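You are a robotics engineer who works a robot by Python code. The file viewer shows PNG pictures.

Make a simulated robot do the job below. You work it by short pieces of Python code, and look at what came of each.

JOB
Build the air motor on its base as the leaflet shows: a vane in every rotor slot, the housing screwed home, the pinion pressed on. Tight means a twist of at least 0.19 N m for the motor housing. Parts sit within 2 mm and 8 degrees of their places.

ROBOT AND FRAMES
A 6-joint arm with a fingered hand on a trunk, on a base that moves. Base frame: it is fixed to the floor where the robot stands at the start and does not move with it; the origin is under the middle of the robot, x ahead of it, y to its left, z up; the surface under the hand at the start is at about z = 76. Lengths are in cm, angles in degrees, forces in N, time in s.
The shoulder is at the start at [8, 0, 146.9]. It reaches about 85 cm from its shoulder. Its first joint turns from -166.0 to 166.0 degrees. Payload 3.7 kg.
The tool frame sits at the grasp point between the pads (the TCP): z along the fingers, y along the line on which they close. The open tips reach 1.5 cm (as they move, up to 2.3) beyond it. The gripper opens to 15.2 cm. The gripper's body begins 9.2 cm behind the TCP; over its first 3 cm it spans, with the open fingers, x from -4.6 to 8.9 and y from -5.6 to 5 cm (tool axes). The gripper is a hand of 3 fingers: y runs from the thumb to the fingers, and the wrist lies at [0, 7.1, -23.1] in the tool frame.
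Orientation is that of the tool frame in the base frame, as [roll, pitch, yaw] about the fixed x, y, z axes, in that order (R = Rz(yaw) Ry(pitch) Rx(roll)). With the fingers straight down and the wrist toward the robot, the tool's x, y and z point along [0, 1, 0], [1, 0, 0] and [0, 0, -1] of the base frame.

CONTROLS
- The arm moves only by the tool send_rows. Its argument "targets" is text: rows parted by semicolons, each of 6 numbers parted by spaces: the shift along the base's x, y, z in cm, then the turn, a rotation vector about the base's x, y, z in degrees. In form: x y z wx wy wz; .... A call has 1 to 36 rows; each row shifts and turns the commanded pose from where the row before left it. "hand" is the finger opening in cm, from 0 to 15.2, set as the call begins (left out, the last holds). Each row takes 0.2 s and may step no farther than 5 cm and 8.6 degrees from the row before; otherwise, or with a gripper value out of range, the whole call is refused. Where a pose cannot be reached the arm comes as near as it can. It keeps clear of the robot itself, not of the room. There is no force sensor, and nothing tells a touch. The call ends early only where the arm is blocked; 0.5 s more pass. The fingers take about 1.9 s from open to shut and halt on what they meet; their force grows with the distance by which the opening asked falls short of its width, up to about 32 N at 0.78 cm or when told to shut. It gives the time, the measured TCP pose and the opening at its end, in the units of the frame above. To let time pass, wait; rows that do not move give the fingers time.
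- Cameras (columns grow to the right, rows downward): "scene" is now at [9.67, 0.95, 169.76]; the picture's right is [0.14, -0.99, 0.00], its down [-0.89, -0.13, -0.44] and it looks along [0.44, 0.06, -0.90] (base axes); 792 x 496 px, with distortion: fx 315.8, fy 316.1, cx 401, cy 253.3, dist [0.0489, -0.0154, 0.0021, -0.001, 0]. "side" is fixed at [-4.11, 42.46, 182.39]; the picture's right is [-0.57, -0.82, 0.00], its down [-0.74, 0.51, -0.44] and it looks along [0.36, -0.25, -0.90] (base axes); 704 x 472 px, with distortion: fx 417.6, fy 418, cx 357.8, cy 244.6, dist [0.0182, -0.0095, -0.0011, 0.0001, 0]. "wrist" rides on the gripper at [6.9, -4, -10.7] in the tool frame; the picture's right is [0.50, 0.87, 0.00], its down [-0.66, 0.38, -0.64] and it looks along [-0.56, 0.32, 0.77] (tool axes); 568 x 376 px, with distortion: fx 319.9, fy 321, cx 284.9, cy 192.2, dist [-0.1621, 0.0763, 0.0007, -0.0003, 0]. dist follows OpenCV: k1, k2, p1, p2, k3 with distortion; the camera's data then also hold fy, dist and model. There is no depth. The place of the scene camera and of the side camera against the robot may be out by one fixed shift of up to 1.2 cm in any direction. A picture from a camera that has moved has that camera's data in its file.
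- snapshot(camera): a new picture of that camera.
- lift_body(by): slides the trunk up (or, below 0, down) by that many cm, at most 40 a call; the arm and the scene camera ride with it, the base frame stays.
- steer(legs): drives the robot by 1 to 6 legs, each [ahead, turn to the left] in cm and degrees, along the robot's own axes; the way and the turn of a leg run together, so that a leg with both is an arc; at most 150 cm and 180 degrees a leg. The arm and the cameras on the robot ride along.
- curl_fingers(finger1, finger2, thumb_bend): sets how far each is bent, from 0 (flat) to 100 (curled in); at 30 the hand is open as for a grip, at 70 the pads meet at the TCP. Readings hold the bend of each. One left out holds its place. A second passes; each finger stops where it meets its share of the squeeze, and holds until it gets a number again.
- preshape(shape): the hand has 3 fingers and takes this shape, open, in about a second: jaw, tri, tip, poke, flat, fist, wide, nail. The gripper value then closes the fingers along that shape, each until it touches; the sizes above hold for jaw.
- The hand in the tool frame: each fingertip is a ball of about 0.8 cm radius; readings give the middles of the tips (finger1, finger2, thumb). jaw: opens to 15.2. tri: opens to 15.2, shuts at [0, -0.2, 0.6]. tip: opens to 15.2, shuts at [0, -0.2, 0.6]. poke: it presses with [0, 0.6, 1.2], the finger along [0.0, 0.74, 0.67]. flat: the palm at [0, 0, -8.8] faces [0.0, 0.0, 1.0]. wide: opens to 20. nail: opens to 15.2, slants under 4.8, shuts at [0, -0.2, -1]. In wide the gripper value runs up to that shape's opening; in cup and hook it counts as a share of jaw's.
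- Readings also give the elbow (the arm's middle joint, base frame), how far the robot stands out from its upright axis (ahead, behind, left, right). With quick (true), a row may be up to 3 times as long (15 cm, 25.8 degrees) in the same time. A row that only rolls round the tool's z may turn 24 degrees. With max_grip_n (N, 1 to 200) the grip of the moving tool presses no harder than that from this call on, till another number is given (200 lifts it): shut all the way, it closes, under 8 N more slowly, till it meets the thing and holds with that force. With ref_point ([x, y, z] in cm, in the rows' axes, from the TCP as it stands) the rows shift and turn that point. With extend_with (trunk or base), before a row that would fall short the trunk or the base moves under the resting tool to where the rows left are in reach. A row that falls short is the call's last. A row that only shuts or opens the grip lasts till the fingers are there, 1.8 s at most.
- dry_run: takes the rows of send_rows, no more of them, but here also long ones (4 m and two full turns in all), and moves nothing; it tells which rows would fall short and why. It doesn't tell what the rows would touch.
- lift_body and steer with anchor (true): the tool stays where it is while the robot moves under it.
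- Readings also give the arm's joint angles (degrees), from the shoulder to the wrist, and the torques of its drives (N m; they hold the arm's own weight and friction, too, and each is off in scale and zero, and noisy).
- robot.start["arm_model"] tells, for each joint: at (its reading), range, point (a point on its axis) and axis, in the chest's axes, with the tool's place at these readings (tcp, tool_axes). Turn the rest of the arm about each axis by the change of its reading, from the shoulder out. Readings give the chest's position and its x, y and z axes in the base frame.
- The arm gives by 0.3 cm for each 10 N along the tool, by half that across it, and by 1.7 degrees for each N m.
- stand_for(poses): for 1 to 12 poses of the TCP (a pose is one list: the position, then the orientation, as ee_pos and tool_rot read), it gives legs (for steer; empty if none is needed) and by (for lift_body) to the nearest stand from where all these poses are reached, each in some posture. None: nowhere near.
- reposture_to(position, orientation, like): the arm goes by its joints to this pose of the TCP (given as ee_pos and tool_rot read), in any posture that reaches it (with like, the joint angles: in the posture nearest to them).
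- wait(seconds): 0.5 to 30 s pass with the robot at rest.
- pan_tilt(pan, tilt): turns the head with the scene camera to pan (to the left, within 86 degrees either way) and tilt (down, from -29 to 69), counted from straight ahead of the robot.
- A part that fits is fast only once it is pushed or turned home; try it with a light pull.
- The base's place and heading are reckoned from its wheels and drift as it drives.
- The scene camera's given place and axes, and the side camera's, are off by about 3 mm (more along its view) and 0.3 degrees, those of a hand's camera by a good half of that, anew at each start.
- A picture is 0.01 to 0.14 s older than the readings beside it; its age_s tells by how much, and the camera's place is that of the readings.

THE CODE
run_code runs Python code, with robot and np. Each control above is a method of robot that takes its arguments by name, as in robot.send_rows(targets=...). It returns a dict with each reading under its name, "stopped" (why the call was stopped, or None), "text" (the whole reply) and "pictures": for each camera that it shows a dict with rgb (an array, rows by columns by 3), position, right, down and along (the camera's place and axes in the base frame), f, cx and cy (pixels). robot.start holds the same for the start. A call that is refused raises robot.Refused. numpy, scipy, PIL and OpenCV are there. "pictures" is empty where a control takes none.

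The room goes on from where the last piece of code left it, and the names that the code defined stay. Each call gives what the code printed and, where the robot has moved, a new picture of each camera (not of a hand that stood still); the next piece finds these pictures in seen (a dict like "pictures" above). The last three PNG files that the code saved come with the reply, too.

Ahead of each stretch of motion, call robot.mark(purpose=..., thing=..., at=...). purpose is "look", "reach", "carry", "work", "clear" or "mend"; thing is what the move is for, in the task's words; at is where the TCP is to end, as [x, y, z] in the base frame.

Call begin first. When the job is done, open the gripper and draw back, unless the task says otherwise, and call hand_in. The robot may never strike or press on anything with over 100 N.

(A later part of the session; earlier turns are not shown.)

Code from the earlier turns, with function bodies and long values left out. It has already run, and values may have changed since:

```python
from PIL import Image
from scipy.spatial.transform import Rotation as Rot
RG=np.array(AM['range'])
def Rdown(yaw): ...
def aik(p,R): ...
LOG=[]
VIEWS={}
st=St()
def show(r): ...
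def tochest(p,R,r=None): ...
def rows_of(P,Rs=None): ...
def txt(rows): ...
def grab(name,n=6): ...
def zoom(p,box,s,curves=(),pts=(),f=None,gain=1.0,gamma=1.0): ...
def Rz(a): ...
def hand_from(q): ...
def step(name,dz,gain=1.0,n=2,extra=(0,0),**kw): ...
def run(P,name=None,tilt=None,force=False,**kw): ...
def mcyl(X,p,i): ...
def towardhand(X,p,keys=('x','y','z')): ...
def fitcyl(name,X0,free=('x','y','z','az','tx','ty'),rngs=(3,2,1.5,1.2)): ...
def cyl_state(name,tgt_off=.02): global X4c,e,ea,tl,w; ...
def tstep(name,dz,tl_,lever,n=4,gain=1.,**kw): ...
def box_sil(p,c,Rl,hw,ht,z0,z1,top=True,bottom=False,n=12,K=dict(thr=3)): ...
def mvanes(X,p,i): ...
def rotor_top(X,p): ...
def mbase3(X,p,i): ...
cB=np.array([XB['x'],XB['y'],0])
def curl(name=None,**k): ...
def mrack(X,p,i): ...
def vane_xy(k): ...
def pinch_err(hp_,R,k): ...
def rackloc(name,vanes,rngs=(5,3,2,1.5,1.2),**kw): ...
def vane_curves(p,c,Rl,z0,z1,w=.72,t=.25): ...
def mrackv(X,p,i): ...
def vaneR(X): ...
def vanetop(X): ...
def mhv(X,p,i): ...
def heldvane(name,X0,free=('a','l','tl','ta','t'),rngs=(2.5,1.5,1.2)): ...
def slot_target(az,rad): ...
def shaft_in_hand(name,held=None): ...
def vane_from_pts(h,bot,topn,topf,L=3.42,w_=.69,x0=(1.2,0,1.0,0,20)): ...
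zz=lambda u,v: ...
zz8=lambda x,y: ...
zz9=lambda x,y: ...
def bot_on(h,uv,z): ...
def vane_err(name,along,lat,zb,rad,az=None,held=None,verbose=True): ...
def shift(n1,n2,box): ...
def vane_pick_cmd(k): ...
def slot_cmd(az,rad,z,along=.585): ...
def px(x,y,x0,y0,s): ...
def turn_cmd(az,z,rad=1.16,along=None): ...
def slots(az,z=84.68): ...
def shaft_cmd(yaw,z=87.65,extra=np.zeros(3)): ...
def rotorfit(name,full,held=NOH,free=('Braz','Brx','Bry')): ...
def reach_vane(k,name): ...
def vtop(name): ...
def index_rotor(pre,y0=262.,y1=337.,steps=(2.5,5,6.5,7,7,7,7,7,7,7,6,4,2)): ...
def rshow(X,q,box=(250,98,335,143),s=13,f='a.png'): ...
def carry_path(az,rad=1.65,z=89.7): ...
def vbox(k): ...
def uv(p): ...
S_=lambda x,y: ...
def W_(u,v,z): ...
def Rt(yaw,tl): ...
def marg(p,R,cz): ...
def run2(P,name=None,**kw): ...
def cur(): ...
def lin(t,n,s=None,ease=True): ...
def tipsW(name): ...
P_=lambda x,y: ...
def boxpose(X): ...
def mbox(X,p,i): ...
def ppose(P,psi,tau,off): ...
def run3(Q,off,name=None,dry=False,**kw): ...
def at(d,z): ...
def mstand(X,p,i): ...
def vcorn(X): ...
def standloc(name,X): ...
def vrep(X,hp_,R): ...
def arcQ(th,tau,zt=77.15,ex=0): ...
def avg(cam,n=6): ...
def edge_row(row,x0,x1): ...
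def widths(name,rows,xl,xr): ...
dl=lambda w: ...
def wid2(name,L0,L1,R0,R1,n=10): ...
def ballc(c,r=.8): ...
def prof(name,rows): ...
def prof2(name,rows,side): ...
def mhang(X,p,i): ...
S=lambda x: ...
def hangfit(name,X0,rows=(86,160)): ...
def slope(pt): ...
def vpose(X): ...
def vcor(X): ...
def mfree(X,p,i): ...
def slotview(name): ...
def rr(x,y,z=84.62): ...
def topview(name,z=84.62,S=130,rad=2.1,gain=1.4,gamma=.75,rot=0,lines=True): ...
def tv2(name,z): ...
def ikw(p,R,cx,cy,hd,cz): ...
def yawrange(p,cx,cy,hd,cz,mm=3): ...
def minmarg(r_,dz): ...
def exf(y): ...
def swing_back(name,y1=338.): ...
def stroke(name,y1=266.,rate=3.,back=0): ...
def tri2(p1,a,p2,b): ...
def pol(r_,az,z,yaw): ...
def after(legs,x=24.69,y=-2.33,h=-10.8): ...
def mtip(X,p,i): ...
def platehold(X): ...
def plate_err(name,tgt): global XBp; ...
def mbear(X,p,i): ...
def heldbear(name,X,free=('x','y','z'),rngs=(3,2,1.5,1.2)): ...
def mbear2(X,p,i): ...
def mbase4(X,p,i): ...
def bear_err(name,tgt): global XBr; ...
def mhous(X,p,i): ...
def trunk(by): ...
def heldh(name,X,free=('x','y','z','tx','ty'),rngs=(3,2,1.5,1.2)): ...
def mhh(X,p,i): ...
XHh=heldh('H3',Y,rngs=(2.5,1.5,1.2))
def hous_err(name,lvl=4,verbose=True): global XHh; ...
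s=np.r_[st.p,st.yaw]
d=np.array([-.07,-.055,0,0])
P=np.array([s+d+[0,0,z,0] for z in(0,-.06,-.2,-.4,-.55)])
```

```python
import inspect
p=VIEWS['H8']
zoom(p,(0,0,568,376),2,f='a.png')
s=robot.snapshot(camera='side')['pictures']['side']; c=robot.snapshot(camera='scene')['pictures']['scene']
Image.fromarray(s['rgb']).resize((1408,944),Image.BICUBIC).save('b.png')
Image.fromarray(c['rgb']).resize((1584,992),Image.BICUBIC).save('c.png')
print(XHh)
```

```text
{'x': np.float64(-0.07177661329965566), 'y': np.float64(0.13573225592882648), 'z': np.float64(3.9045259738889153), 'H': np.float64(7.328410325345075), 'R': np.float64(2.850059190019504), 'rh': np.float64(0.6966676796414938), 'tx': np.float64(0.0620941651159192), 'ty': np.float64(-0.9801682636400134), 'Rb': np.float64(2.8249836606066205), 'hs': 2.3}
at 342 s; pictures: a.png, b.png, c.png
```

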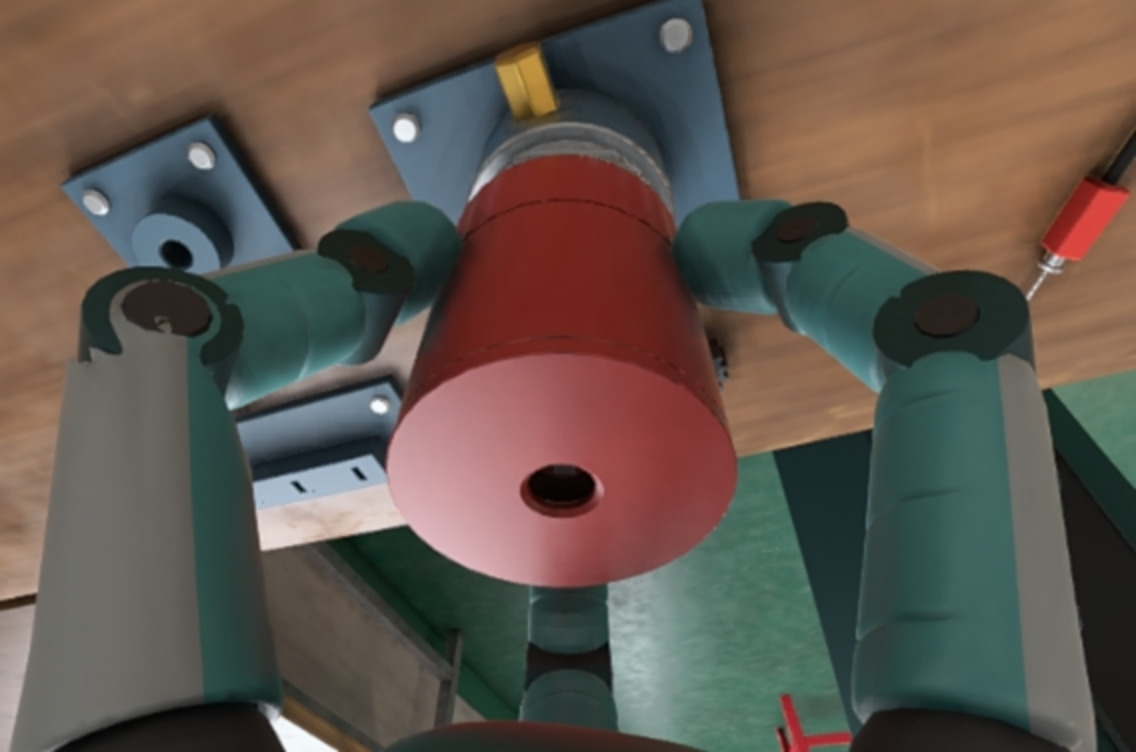

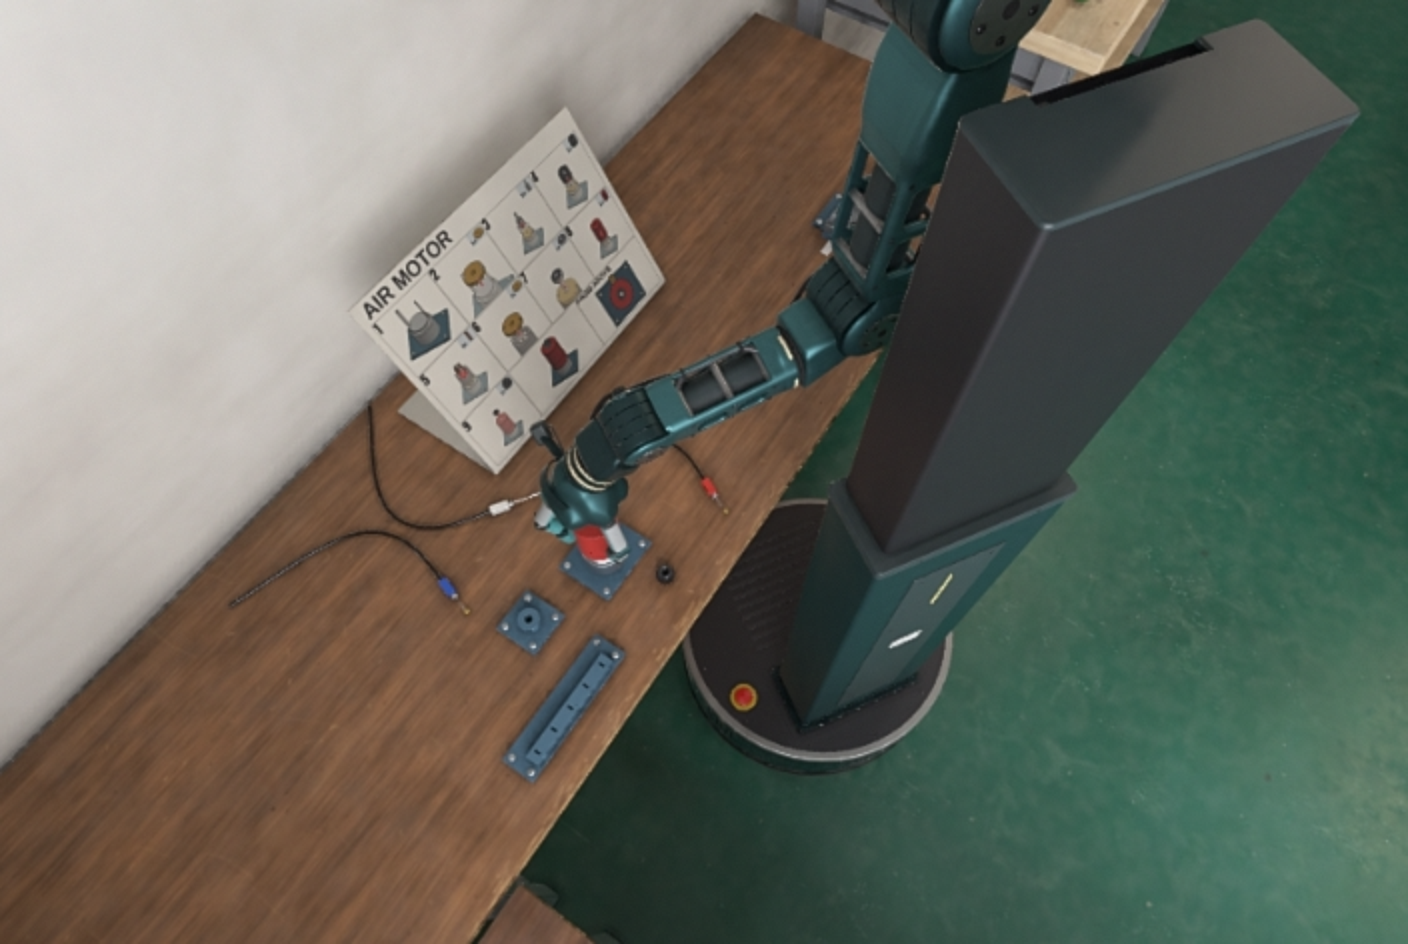

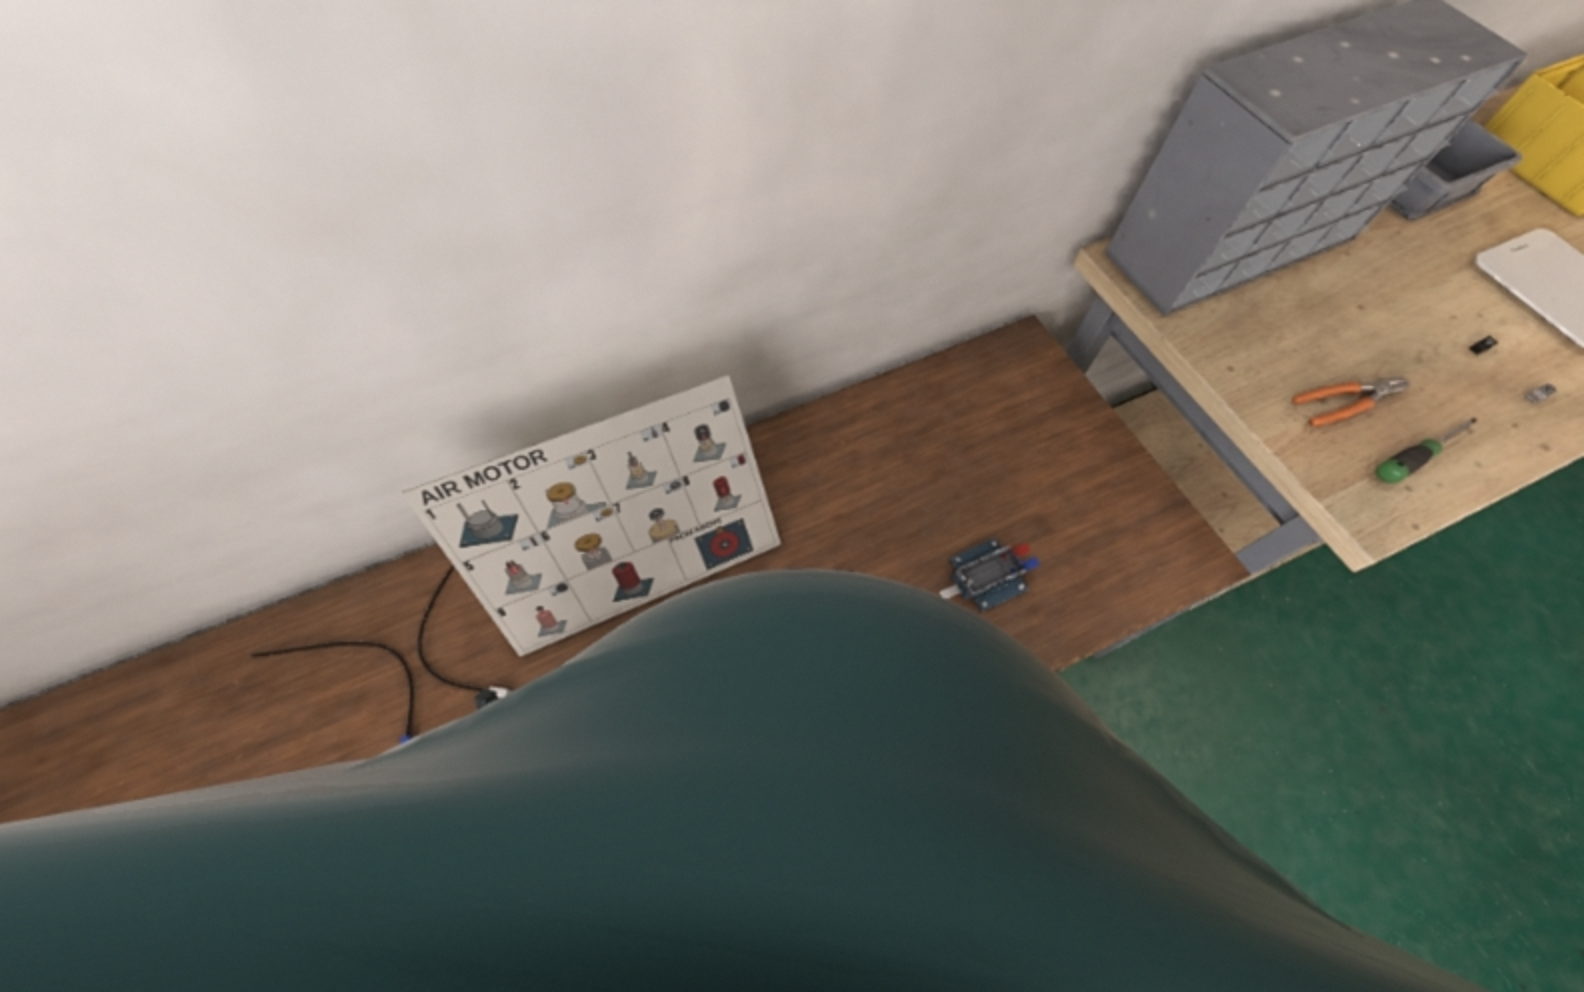

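```python
e=np.array([-0.09,-0.02]);ea=0
r=step('H9',-0.65,n=3,tilt=[0.42,0.7,0])
wt,wb=hous_err('H9')
zoom(VIEWS['H9'],(130,0,440,320),3,f='a.png');
```

```text
rows 3 min margin 18.1 at 0 end q [ -94.41   -2.05    0.     86.81  -16.79  -47.63 -153.42]
t 342.7 stop None ee [39.11, 30.22, 84.32] [179.6, 0.9, -26.3] w 5.21 | cmd [39.16 30.35 84.43] 334.0
  q [-94.0, -2.1, 0.0, 86.8, -15.7, -47.6, -153.7] tq [-0.49, 5.39, -0.48, 3.09, -0.12, 0.88, 0.05] tips [[2.73, 1.62, 0.57], [-2.88, 1.66, 0.62], [0.02, -3.37, 0.62]] bend [57.0, 57.0, 56.0] chest [24.99, -2.27, 147.6] [24.69, -2.33, -10.8]
n 128 med 0.110 x=-0.077(0.009) y=0.128(0.007) z=3.903(0.007) tx=0.186(0.101) ty=-1.043(0.100)
n 84 med 0.140 
 D [[0.021, -0.005, -0.112, 0.076, 0.024, 0.039]]
 hand [38.919, 30.182, 84.266] [ -0.45   1.03 -26.39] minus cmd [-0.242, -0.165, -0.164] dyaw -0.39
 top [0.05, 0.046, 88.168] bottom [0.037, 0.015, 80.84] tilt fix [ 0.24 -0.1   0.  ]
at 343 s; pictures: scene, wrist, side, a.png
```

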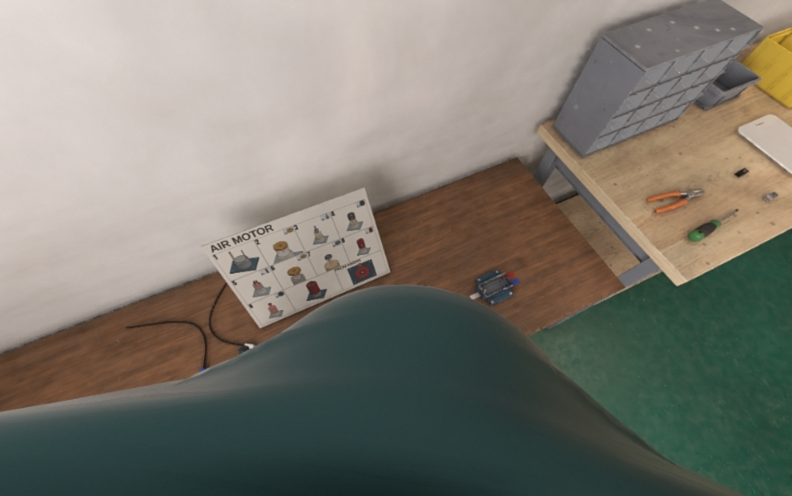

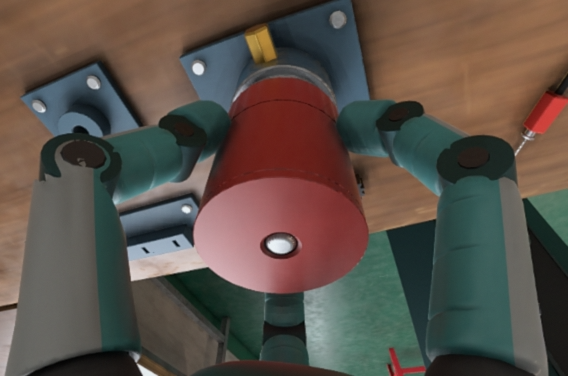

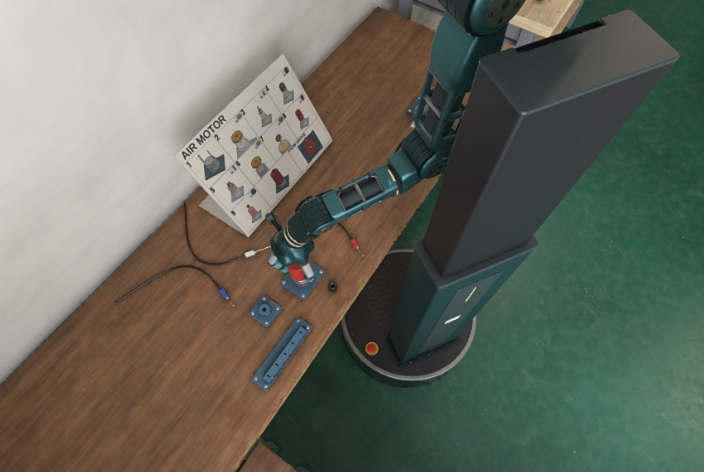

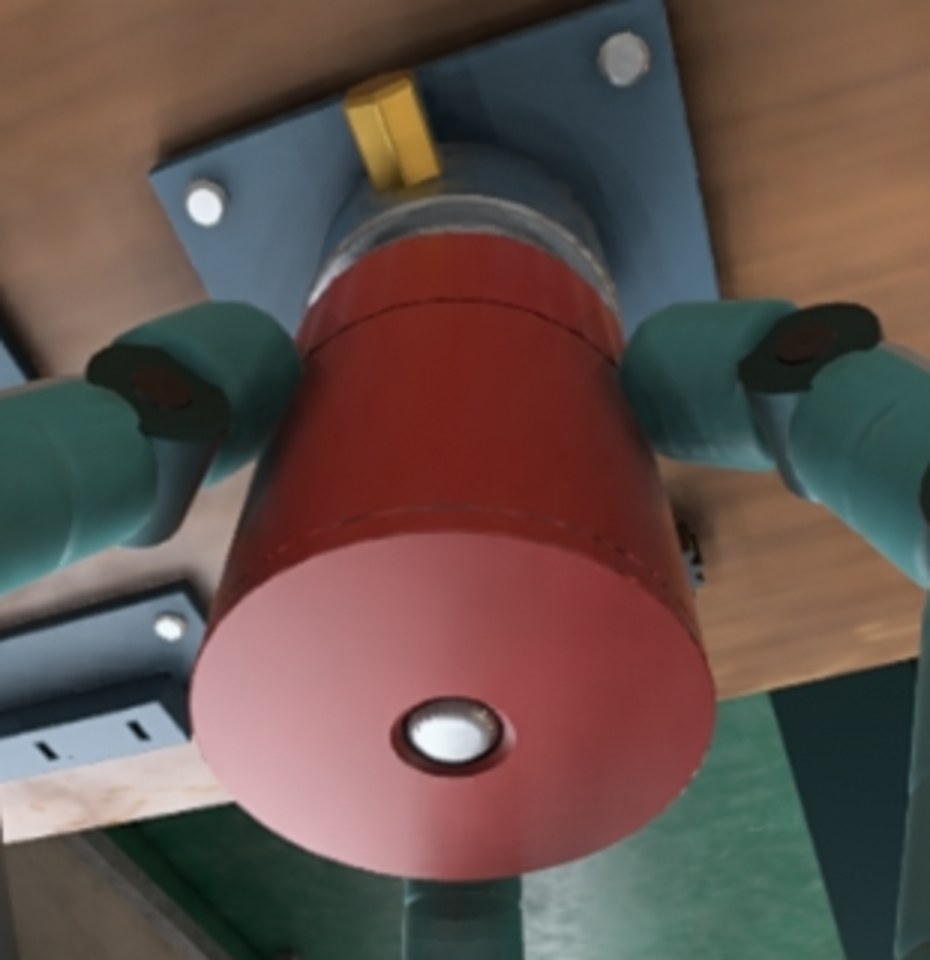

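```python
e=np.array([-0.02,-0.01]);ea=0
r=step('H10',-0.6,n=3)
wt,wb=hous_err('H10')
zoom(VIEWS['H10'],(130,0,440,320),3,f='a.png');
```

```text
rows 3 min margin 18.8 at 0 end q [ -94.44   -1.87    0.     85.27  -17.19  -46.34 -152.83]
t 343.8 stop None ee [39.16, 30.16, 83.82] [179.7, 0.9, -26.3] w 5.21 | cmd [39.14 30.34 83.83] 334.0
  q [-94.0, -2.0, 0.0, 85.4, -16.1, -46.3, -153.1] tq [-0.49, 4.32, -0.44, 3.07, 0.11, 0.55, 0.05] tips [[2.73, 1.62, 0.57], [-2.88, 1.66, 0.62], [0.02, -3.37, 0.62]] bend [57.0, 57.0, 56.0] chest [25.02, -2.28, 147.6] [24.69, -2.33, -10.8]
n 126 med 0.110 x=-0.078(0.009) y=0.121(0.006) z=3.900(0.007) tx=0.268(0.097) ty=-1.026(0.104)
n 81 med 0.109 
 D [[0.036, -0.155, -0.052, 0.046, 0.056, 0.008]]
 hand [38.899, 30.137, 83.696] [ -0.26   0.98 -26.32] minus cmd [-0.242, -0.2, -0.134] dyaw -0.32
 top [0.017, -0.014, 87.596] bottom [0.023, -0.016, 80.267] tilt fix [ 0.01  0.05 -0.  ]
at 344 s; pictures: scene, wrist, side, a.png
```

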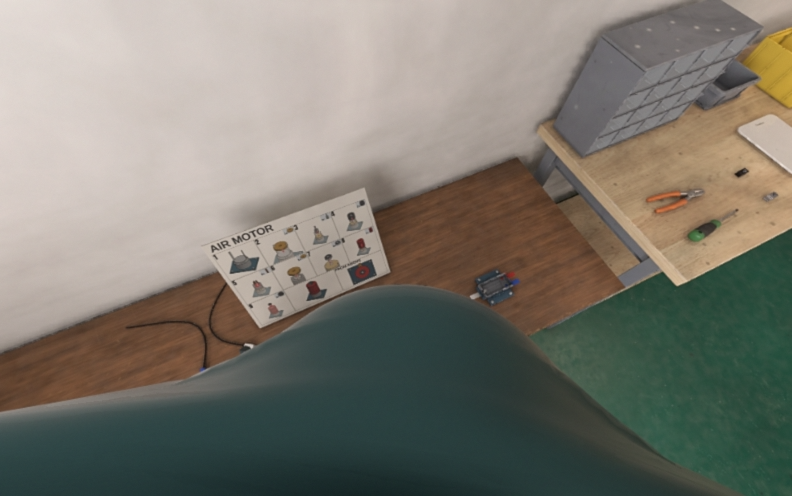

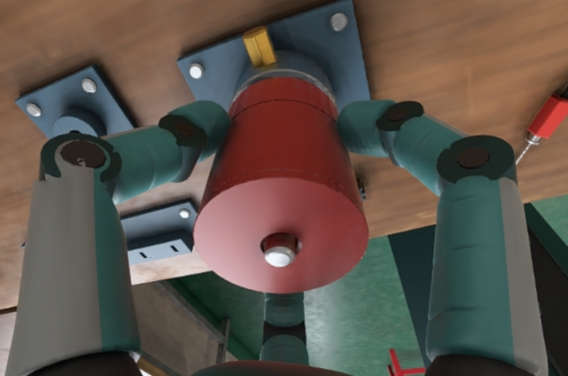

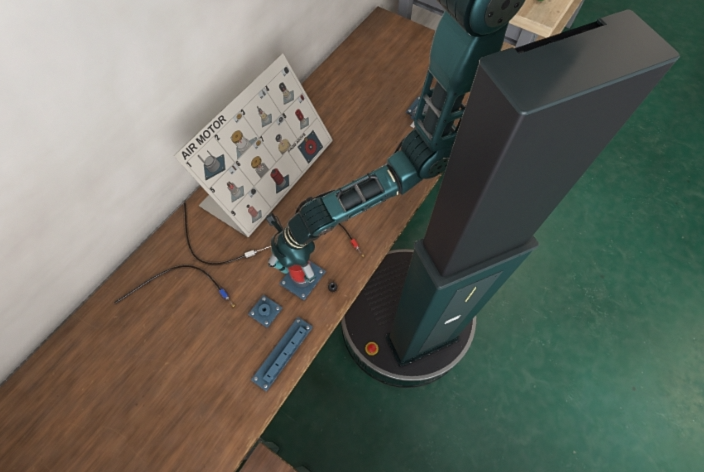

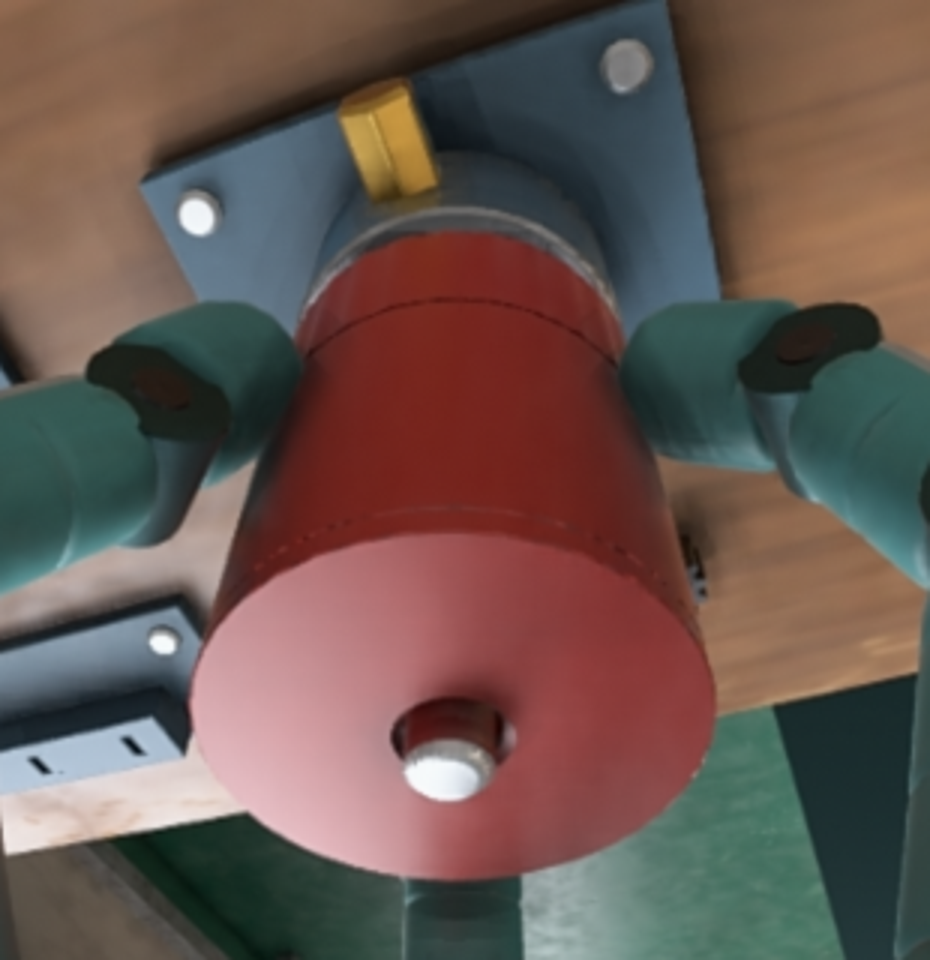

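```python
e=np.array([0,0]);ea=0
r=step('H11',-0.3,n=2)
wt,wb=hous_err('H11')
zoom(VIEWS['H11'],(130,0,440,320),3,f='a.png');
```

```text
rows 2 min margin 19.4 at 0 end q [ -94.48   -1.73    0.     84.45  -17.43  -45.71 -152.49]
t 344.7 stop None ee [39.06, 30.32, 83.6] [179.9, 0.7, -26.3] w 5.21 | cmd [39.14 30.34 83.53] 334.0
  q [-94.2, -1.9, 0.0, 84.7, -16.8, -45.7, -152.5] tq [-1.12, 4.1, -0.51, 2.47, 0.52, 0.58, 0.25] tips [[2.88, 1.61, 0.61], [-2.88, 1.66, 0.62], [0.02, -3.37, 0.62]] bend [57.0, 57.0, 56.0] chest [25.02, -2.34, 147.61] [24.69, -2.33, -10.8]
n 126 med 0.108 x=-0.074(0.009) y=0.113(0.007) z=3.921(0.008) tx=0.307(0.102) ty=-1.130(0.099)
n 77 med 0.128 
 D [[0.106, 0.008, -0.086, 0.035, 0.064, -0.038]]
 hand [38.931, 30.162, 83.511] [ -0.08   0.75 -26.31] minus cmd [-0.21, -0.175, -0.019] dyaw -0.31
 top [0.03, -0.003, 87.432] bottom [0.087, 0.001, 80.104] tilt fix [-0.03  0.44  0.  ]
at 345 s; pictures: scene, wrist, side, a.png
```

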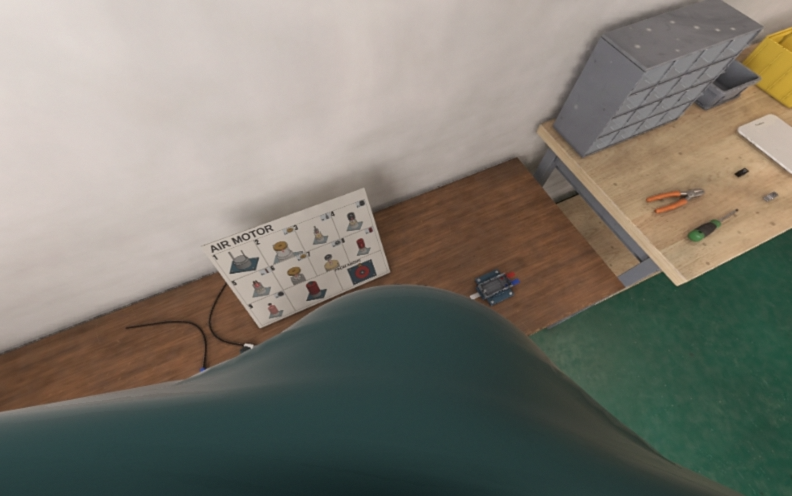

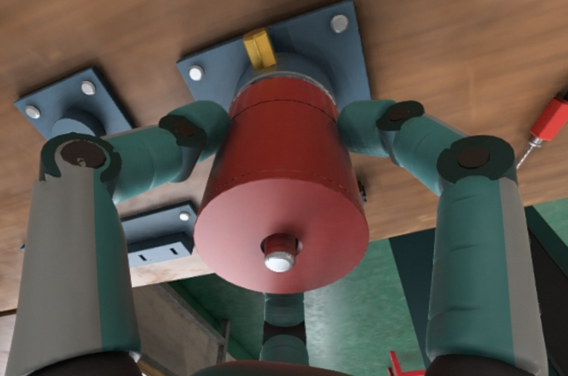

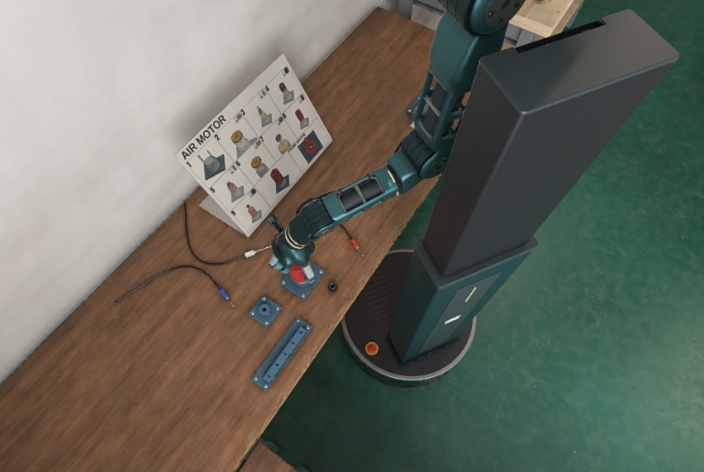

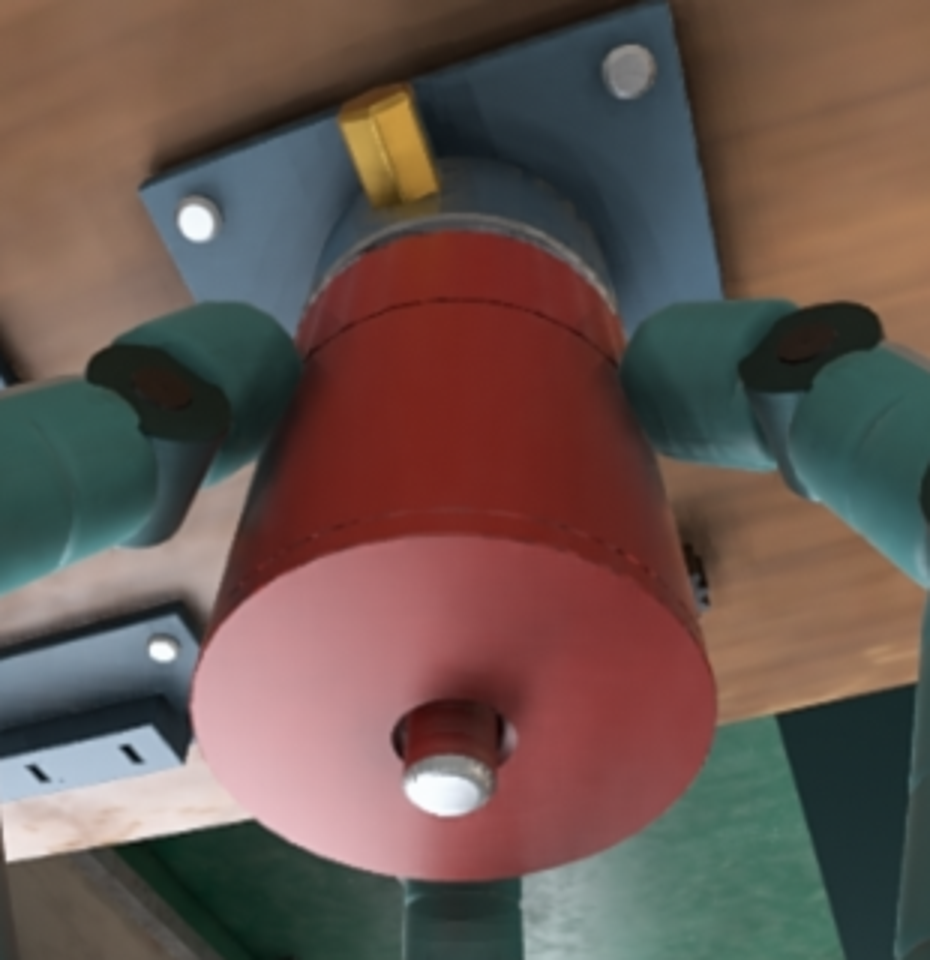

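```python
for k,p in VIEWS.items():
    if 'q' in p and 'cmd' in p:
        hp_,R=hand_from(p['q']);c=p['cmd']
        if np.hypot(*(c[0][:2]-cB[:2]))<3:
            e_=Rot.from_matrix(R).as_euler('xyz',True)
            print(k,'yaw %.0f z %.1f chest %.0f'%(c[1],c[0][2],p['r']['chest position'][2]),np.round(hp_-c[0],2),'ee-cmd',np.round(np.array(p['r']['ee_pos'])-c[0],2),np.round([(e_[0]+360)%360-180,e_[1],(e_[2]-c[1]+180)%360-180],2))
print(RG)
for y in range(340,-11,-10):
    q,m=aik(*tochest(np.array([39.14,30.34,83.4]),Rdown(y)));print(y,np.round(q,1),round(m,1))
```

```text
aw 333 z 87.0 chest 139 [-0.31 -0.03 -0.  ] ee-cmd [-0.15 -0.02 -0.11] [179.66  -0.03  -0.19]
v12 yaw 333 z 86.9 chest 139 [-0.32 -0.08  0.01] ee-cmd [-0.18 -0.08  0.  ] [179.68   0.07  -0.27]
v13 yaw 333 z 86.5 chest 139 [-0.33 -0.19 -0.02] ee-cmd [-0.19 -0.13 -0.09] [179.68   0.05  -0.25]
w4 yaw 261 z 89.7 chest 139 [-0.27  0.03 -0.01] ee-cmd [-0.25 -0.06 -0.08] [179.89   0.    -0.1 ]
w5 yaw 261 z 88.6 chest 139 [-0.3  -0.04 -0.01] ee-cmd [-0.19 -0.11 -0.08] [179.86  -0.     0.04]
w6 yaw 261 z 88.4 chest 139 [-0.33 -0.05  0.06] ee-cmd [-0.2  -0.23 -0.06] [179.83  -0.02   0.12]
w7 yaw 261 z 88.0 chest 139 [-0.27  0.03 -0.  ] ee-cmd [-0.2   0.01 -0.03] [179.93   0.02   0.05]
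w8 yaw 277 z 87.0 chest 139 [-0.32 -0.01 -0.04] ee-cmd [-0.22  0.04 -0.12] [179.99   0.08  -0.1 ]
w9 yaw 277 z 87.0 chest 139 [-0.32  0.02 -0.04] ee-cmd [-0.21  0.08 -0.12] [-179.95    0.14   -0.15]
w10 yaw 260 z 87.6 chest 139 [-0.22  0.06 -0.09] ee-cmd [-0.03  0.06 -0.22] [-179.96   -0.11    0.02]
w11 yaw 260 z 87.6 chest 139 [-0.23  0.02 -0.08] ee-cmd [-0.04  0.02 -0.18] [179.97  -0.07  -0.  ]
w12 yaw 284 z 87.6 chest 139 [-0.26 -0.   -0.08] ee-cmd [-0.12 -0.02 -0.13] [179.94  -0.15   0.13]
w13 yaw 336 z 87.6 chest 139 [-0.28 -0.04 -0.09] ee-cmd [-0.17  0.12 -0.15] [179.79  -0.02   0.11]
w14 yaw 336 z 87.6 chest 139 [-0.28 -0.07 -0.09] ee-cmd [-0.18  0.11 -0.14] [179.82  -0.08   0.1 ]
x4 yaw 263 z 89.5 chest 139 [-0.35 -0.06 -0.01] ee-cmd [-0.14 -0.16  0.  ] [179.76   0.15  -0.23]
x5 yaw 264 z 88.4 chest 139 [-0.32 -0.06 -0.03] ee-cmd [-0.26 -0.16 -0.05] [179.71   0.12  -0.04]
x6 yaw 264 z 87.6 chest 139 [-0.22 -0.06  0.03] ee-cmd [ 0.06 -0.05 -0.11] [179.8    0.09  -0.01]
x7 yaw 264 z 87.6 chest 139 [-0.18 -0.05  0.03] ee-cmd [ 0.06 -0.05 -0.1 ] [179.69   0.08   0.01]
x8a yaw 262 z 87.6 chest 139 [-0.3  -0.04 -0.03] ee-cmd [-0.16 -0.12 -0.08] [179.87   0.22  -0.11]
x8c yaw 337 z 87.6 chest 139 [-0.33 -0.2  -0.01] ee-cmd [-0.16 -0.13  0.01] [-179.9    -0.19   -0.2 ]
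x9 yaw 337 z 87.6 chest 139 [-0.35 -0.17 -0.01] ee-cmd [-0.18 -0.09  0.  ] [179.92  -0.25  -0.16]
y4 yaw 262 z 89.6 chest 139 [-0.28 -0.01 -0.08] ee-cmd [-0.28  0.03 -0.04] [179.92   0.13  -0.08]
y5 yaw 263 z 88.6 chest 139 [-0.27 -0.04 -0.03] ee-cmd [-0.18 -0.08 -0.06] [179.9    0.11  -0.21]
y6 yaw 263 z 87.7 chest 139 [-0.32 -0.01 -0.04] ee-cmd [-0.27 -0.19  0.02] [-179.94    0.15   -0.16]
y7 yaw 263 z 87.7 chest 139 [-0.3  -0.02 -0.02] ee-cmd [-0.27 -0.2   0.03] [179.99   0.15  -0.21]
y8a yaw 262 z 87.6 chest 139 [-0.34 -0.01  0.06] ee-cmd [-0.26 -0.03  0.03] [179.92   0.16  -0.05]
y8c yaw 338 z 87.6 chest 139 [-0.33 -0.13 -0.13] ee-cmd [-0.17 -0.05 -0.13] [179.68  -0.33   0.04]
z1 yaw 283 z 89.6 chest 136 [-0.3  -0.31 -0.2 ] ee-cmd [-0.05 -0.31 -0.14] [-176.02    2.4    -0.12]
z2 yaw 283 z 88.7 chest 136 [-0.35 -0.26 -0.07] ee-cmd [-0.14 -0.17 -0.16] [-175.93    2.42   -0.29]
z3 yaw 284 z 87.5 chest 136 [-0.41 -0.21 -0.01] ee-cmd [-0.34 -0.23 -0.07] [-175.83    2.39    0.01]
z4 yaw 284 z 87.1 chest 136 [-0.42 -0.16 -0.11] ee-cmd [-0.38 -0.19 -0.07] [-175.98    2.37    0.08]
z5 yaw 267 z 87.6 chest 136 [-0.46 -0.24 -0.07] ee-cmd [-0.28 -0.29 -0.14] [-179.97    0.38   -0.15]
z6 yaw 267 z 87.6 chest 136 [-0.44 -0.29 -0.05] ee-cmd [-0.38 -0.29 -0.02] [-179.96    0.32    0.  ]
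z7 yaw 335 z 87.6 chest 136 [-0.48 -0.27 -0.16] ee-cmd [-0.29 -0.3  -0.12] [179.6   -0.26  -0.08]
u4 yaw 283 z 89.6 chest 136 [-0.21 -0.31 -0.03] ee-cmd [-0.07 -0.23 -0.03] [179.89   0.16   0.14]
z8 yaw 295 z 87.6 chest 136 [-0.47 -0.22 -0.12] ee-cmd [-0.26 -0.18 -0.1 ] [179.85   0.23  -0.15]
z9 yaw 295 z 90.6 chest 136 [-0.48 -0.28 -0.08] ee-cmd [-0.36 -0.22 -0.12] [179.91   0.21  -0.04]
z10 yaw 296 z 87.6 chest 136 [-0.49 -0.22 -0.08] ee-cmd [-0.34 -0.13 -0.14] [179.82   0.1   -0.06]
z11 yaw 270 z 87.6 chest 136 [-0.39 -0.17 -0.09] ee-cmd [-0.2  -0.15 -0.09] [179.91   0.08  -0.11]
z12 yaw 338 z 87.6 chest 136 [-0.37 -0.29 -0.13] ee-cmd [-0.24 -0.16 -0.01] [179.77  -0.29  -0.04]
z13 yaw 266 z 87.6 chest 136 [-0.41 -0.15 -0.13] ee-cmd [-0.28 -0.11  0.  ] [179.79   0.23  -0.26]
z14 yaw 284 z 90.6 chest 136 [-0.51 -0.17 -0.09] ee-cmd [-0.37 -0.14 -0.09] [179.78   0.04  -0.09]
B8 yaw 292 z 91.0 chest 136 [-0.42 -0.23 -0.01] ee-cmd [-0.37 -0.26 -0.05] [179.56   0.06   0.04]
B9 yaw 292 z 90.3 chest 136 [-0.41 -0.19  0.02] ee-cmd [-0.45 -0.16  0.06] [179.53   0.2   -0.07]
B10 yaw 292 z 89.5 chest 136 [-0.47 -0.23 -0.02] ee-cmd [-0.45 -0.14 -0.02] [179.67   0.09  -0.2 ]
B11 yaw 292 z 87.6 chest 136 [-0.44 -0.16 -0.04] ee-cmd [-0.36 -0.17 -0.11] [179.58  -0.    -0.3 ]
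B12 yaw 292 z 86.9 chest 136 [-0.41 -0.19  0.05] ee-cmd [-0.26 -0.21 -0.05] [179.59   0.06  -0.09]
B13 yaw 292 z 90.4 chest 136 [-0.44 -0.15 -0.12] ee-cmd [-0.32 -0.2  -0.09] [179.76   0.05  -0.07]
C7 yaw 295 z 90.5 chest 136 [-0.43 -0.21  0.06] ee-cmd [-0.18 -0.26  0.07] [179.91   0.01  -0.28]
C8 yaw 295 z 89.4 chest 136 [-0.39 -0.18  0.02] ee-cmd [-0.23 -0.2   0.02] [179.89   0.11  -0.38]
C9 yaw 295 z 89.0 chest 136 [-0.37 -0.16 -0.06] ee-cmd [-0.25 -0.11 -0.02] [179.95   0.18  -0.36]
H4 yaw 334 z 92.7 chest 148 [-0.5  -0.02 -0.16] ee-cmd [-0.3   0.06 -0.2 ] [179.54  -0.18  -0.38]
H5 yaw 334 z 89.4 chest 148 [-0.46 -0.2  -0.15] ee-cmd [-0.34 -0.2  -0.18] [179.95   1.28  -0.41]
H6 yaw 334 z 89.3 chest 148 [-0.36 -0.13 -0.18] ee-cmd [-0.27 -0.08 -0.17] [-179.94    1.32   -0.3 ]
H7 yaw 334 z 88.7 chest 148 [-0.33 -0.24 -0.17] ee-cmd [-0.19 -0.19 -0.07] [-179.96    1.24   -0.39]
H8 yaw 334 z 85.1 chest 148 [-0.29 -0.18 -0.14] ee-cmd [-0.27 -0.15 -0.03] [-179.97    1.34   -0.37]
H9 yaw 334 z 84.4 chest 148 [-0.24 -0.17 -0.16] ee-cmd [-0.05 -0.13 -0.11] [179.55   1.03  -0.39]
H10 yaw 334 z 83.8 chest 148 [-0.24 -0.2  -0.13] ee-cmd [ 0.02 -0.18 -0.01] [179.74   0.98  -0.32]
H11 yaw 334 z 83.5 chest 148 [-0.21 -0.18 -0.02] ee-cmd [-0.08 -0.02  0.07] [179.92   0.75  -0.31]
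[[-164.  164.]
 [ -66.  124.]
 [   0.    0.]
 [   2.  147.]
 [-164.  164.]
 [-115.   55.]
 [-172.  172.]]
340 [ -93.    -1.9    0.    84.3  -11.2  -43.6 -162.6] 9.4
330 [ -95.4   -1.3    0.    83.6  -21.3  -47.  -145.9] 26.1
320 [ -97.6   -0.2    0.    82.4  -29.1  -52.  -131.5] 40.5
310 [ -99.3    1.2    0.    80.7  -34.5  -58.  -119.3] 52.7
300 [-100.7    3.     0.    78.7  -38.   -64.4 -108.7] 50.6
290 [-101.7    5.     0.    76.2  -39.9  -70.9  -99.3] 44.1
280 [-102.2    7.2    0.    73.4  -40.7  -77.2  -90.6] 37.8
270 [-102.3    9.5    0.    70.4  -40.4  -83.1  -82.4] 31.9
260 [-102.1   11.8    0.    67.1  -39.1  -88.5  -74.4] 26.5
250 [-101.6   14.2    0.    63.6  -37.1  -93.4  -66.5] 21.6
240 [-100.8   16.5    0.    60.1  -34.3  -97.7  -58.5] 17.3
230 [ -99.7   18.8    0.    56.6  -30.8 -101.3  -50.4] 13.7
220 [ -98.5   20.9    0.    53.3  -26.6 -104.3  -42.1] 10.7
210 [ -97.1   22.8    0.    50.2  -22.  -106.6  -33.8] 8.4
200 [ -95.6   24.3    0.    47.4  -16.9 -108.2  -25.4] 6.8
190 [ -94.    25.6    0.    45.3  -11.5 -109.3  -17. ] 5.7
180 [ -92.4   26.4    0.    43.9   -5.9 -109.9   -8.6] 5.1
170 [ -90.7   26.6    0.    43.4   -0.2 -110.1   -0.3] 4.9
160 [ -89.    26.4    0.    43.8    5.4 -109.9    8. ] 5.1
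150 [ -87.4   25.7    0.    45.2   11.  -109.3   16.4] 5.7
140 [ -85.8   24.5    0.    47.2   16.4 -108.3   24.7] 6.7
130 [ -84.2   22.9    0.    49.9   21.6 -106.7   33.1] 8.3
120 [ -82.8   21.     0.    53.    26.3 -104.5   41.5] 10.5
110 [ -81.6   19.     0.    56.4   30.4 -101.6   49.7] 13.4
100 [-80.5  16.7   0.   59.8  34.  -98.   57.8] 17.0
90 [-79.7  14.4   0.   63.4  36.9 -93.8  65.8] 21.2
80 [-79.2  12.    0.   66.8  39.  -88.9  73.8] 26.1
70 [-78.9   9.7   0.   70.1  40.3 -83.5  81.8] 31.5
60 [-79.    7.4   0.   73.2  40.6 -77.6  90. ] 37.4
50 [-79.5   5.2   0.   76.   40.  -71.4  98.6] 43.6
40 [-80.4   3.2   0.   78.5  38.2 -64.9 107.9] 50.1
30 [-81.8   1.4   0.   80.6  34.8 -58.5 118.4] 53.6
20 [-83.5  -0.1   0.   82.3  29.6 -52.5 130.5] 41.5
10 [-85.6  -1.2   0.   83.5  22.  -47.4 144.7] 27.3
0 [-88.   -1.9   0.   84.3  12.1 -43.8 161.2] 10.8
-10 [-90.5  -2.1   0.   84.6   0.5 -42.4 179.3] -7.3
at 345 s; pictures: none, as the robot has not moved
```

```python
AX=st.p[:2]+(Rz(st.yaw)@np.array([0,0.14,0]))[:2]
def prof(total,w,acc):
    L=abs(total);n=1
    while True:
        k=np.arange(n);pr=np.minimum(np.minimum((k+.7)*acc,(n-k-.5)*acc),w)
        if pr.sum()>=L:break
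        n+=1
    return np.cumsum(pr)/pr.sum()
def screw(name,dyaw,dz,w=8.4,acc=3.5,dA=(0,0),**kw):
    global AX
    f=prof(dyaw,w,acc);off=np.r_[st.p[:2]-AX,0];dA=np.array(dA,float)
    P=np.array([[*(AX+dA*t+(Rz(dyaw*t)@off)[:2]),st.p[2]+dz*t,st.yaw+dyaw*t] for t in f]);Rs=[Rz(dyaw*t)@st.R for t in f]
    ms=[aik(*tochest(a[:3],R))[1] for a,R in zip(P,Rs)];print('rows',len(P),'margin %.1f'%min(ms))
    if min(ms)<0.5: raise Exception('margin')
    y0=st.yaw;t0=st.tilt.copy()
    for i in range(0,len(P),36):
        rows,p,R=rows_of(P[i:i+36],Rs[i:i+36])
        r=robot.send_rows(targets=txt(rows),**kw); st.p,st.R,st.yaw,st.r=p,R,P[i:i+36][-1][3],r
        if r['stopped']: print(r['text']); break
    st.tilt=Rz(st.yaw-y0)@t0;AX=AX+dA;show(r);LOG.append((name,st.p.copy(),st.yaw,{k:v for k,v in r.items() if k!='pictures'}))
    if name: grab(name)
    return r
print(Rz(90),AX)
robot.mark(purpose='work',thing='motor housing',at=[39.1,30.4,82.9])
r=screw('T1',-114,-0.08)
wt,wb=hous_err('T1')
zoom(VIEWS['T1'],(0,0,568,376),2,f='a.png');
```

```text
[[ 0. -1.  0.]
 [ 1.  0.  0.]
 [ 0.  0.  1.]] [39.2  30.46]
rows 16 margin 10.8
t 348.4 stop None ee [38.95, 30.16, 83.55] [-179.9, 0.9, -139.8] w 5.21 | cmd [39.11 30.57 83.45] 220.0
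  q [-99.2, 20.3, 0.0, 54.3, -27.0, -104.7, -41.5] tq [-0.2, 9.19, -0.53, 2.26, -0.06, 0.57, 0.1] tips [[2.83, 1.64, 0.56], [-2.88, 1.66, 0.62], [0.02, -3.37, 0.62]] bend [57.0, 57.0, 56.0] chest [24.97, -2.43, 147.64] [24.68, -2.33, -10.8]
n 128 med 0.173 x=-0.088(0.010) y=0.127(0.007) z=3.931(0.007) tx=0.238(0.119) ty=-1.346(0.121)
n 91 med 0.121 
 D [[0.042, -0.035, -0.017, 0.116, -0.176, -0.046]]
 hand [38.859, 30.338, 83.456] [   0.08    1.04 -139.95] minus cmd [-0.253, -0.232, 0.006] dyaw 0.05
 top [0.017, -0.025, 87.387] bottom [0.013, -0.081, 80.059] tilt fix [ 0.44 -0.03  0.  ]
at 348 s; pictures: scene, wrist, side, a.png
```

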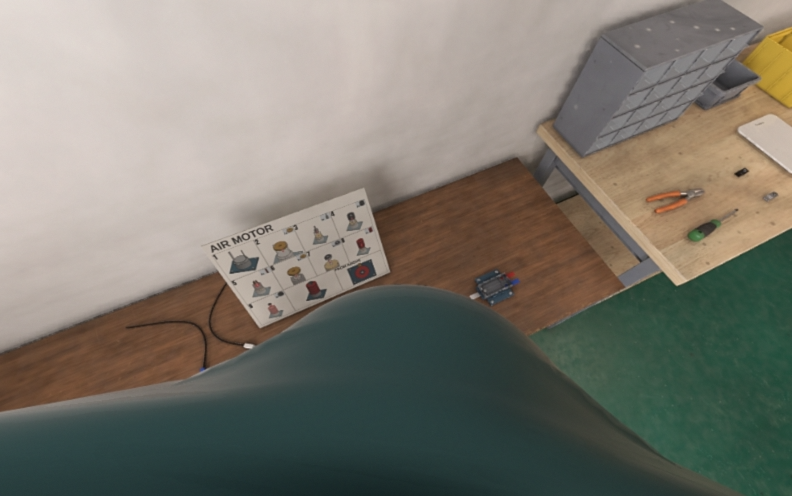

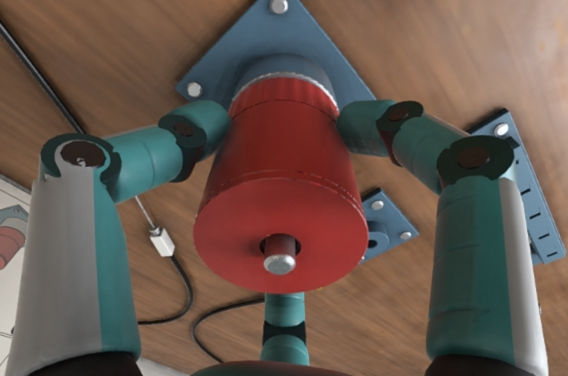

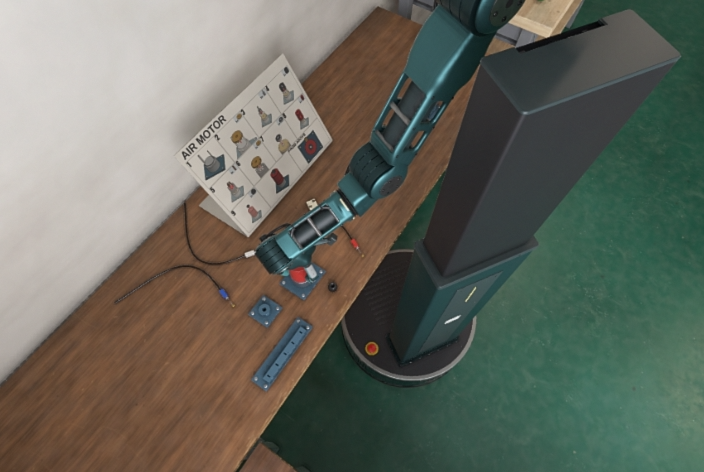

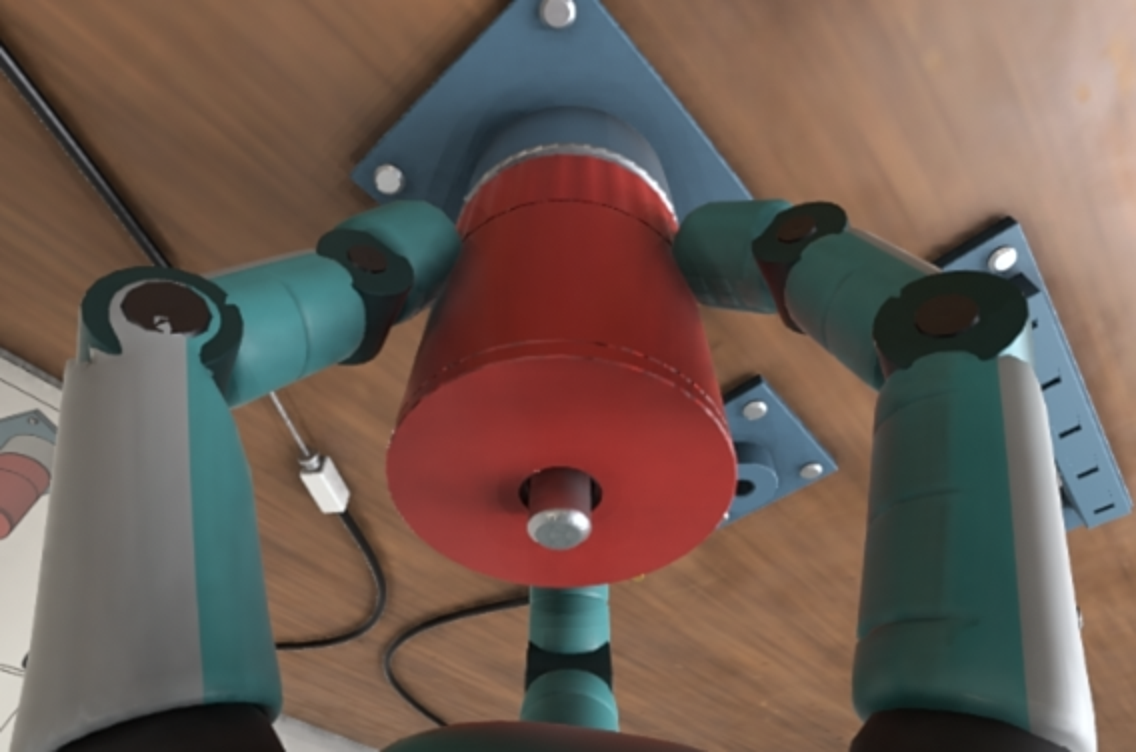

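```python
r=screw('T2',-220,-0.18,dA=(0,0.02))
wt,wb=hous_err('T2')
zoom(VIEWS['T2'],(0,0,568,376),2,f='a.png');
```

```text
rows 29 margin 6.0
t 354.7 stop None ee [39.09, 30.36, 83.24] [-179.9, 0.7, 0.2] w 5.34 | cmd [39.2  30.34 83.27] -0.0
  q [-87.4, -1.6, 0.0, 83.5, 13.6, -43.6, 159.9] tq [-0.5, 2.29, -0.39, 1.35, 0.13, 0.27, 0.07] tips [[2.78, 1.63, 0.58], [-2.88, 1.66, 0.62], [0.02, -3.36, 0.51]] bend [57.0, 57.0, 56.0] chest [25.04, -2.41, 147.82] [24.69, -2.33, -10.8]
n 122 med 0.088 x=-0.101(0.009) y=0.075(0.006) z=3.966(0.008) tx=0.214(0.098) ty=-1.184(0.100)
n 100 med 0.112 
 D [[0.023, -0.032, -0.058, 0.037, 0.071, -0.064]]
 hand [38.957, 30.182, 83.282] [0.02 0.75 0.16] minus cmd [-0.246, -0.161, 0.012] dyaw 0.16
 top [-0.025, -0.025, 87.25] bottom [0.03, 0.005, 79.922] tilt fix [-0.24  0.43  0.  ]
at 355 s; pictures: scene, wrist, side, a.png
```

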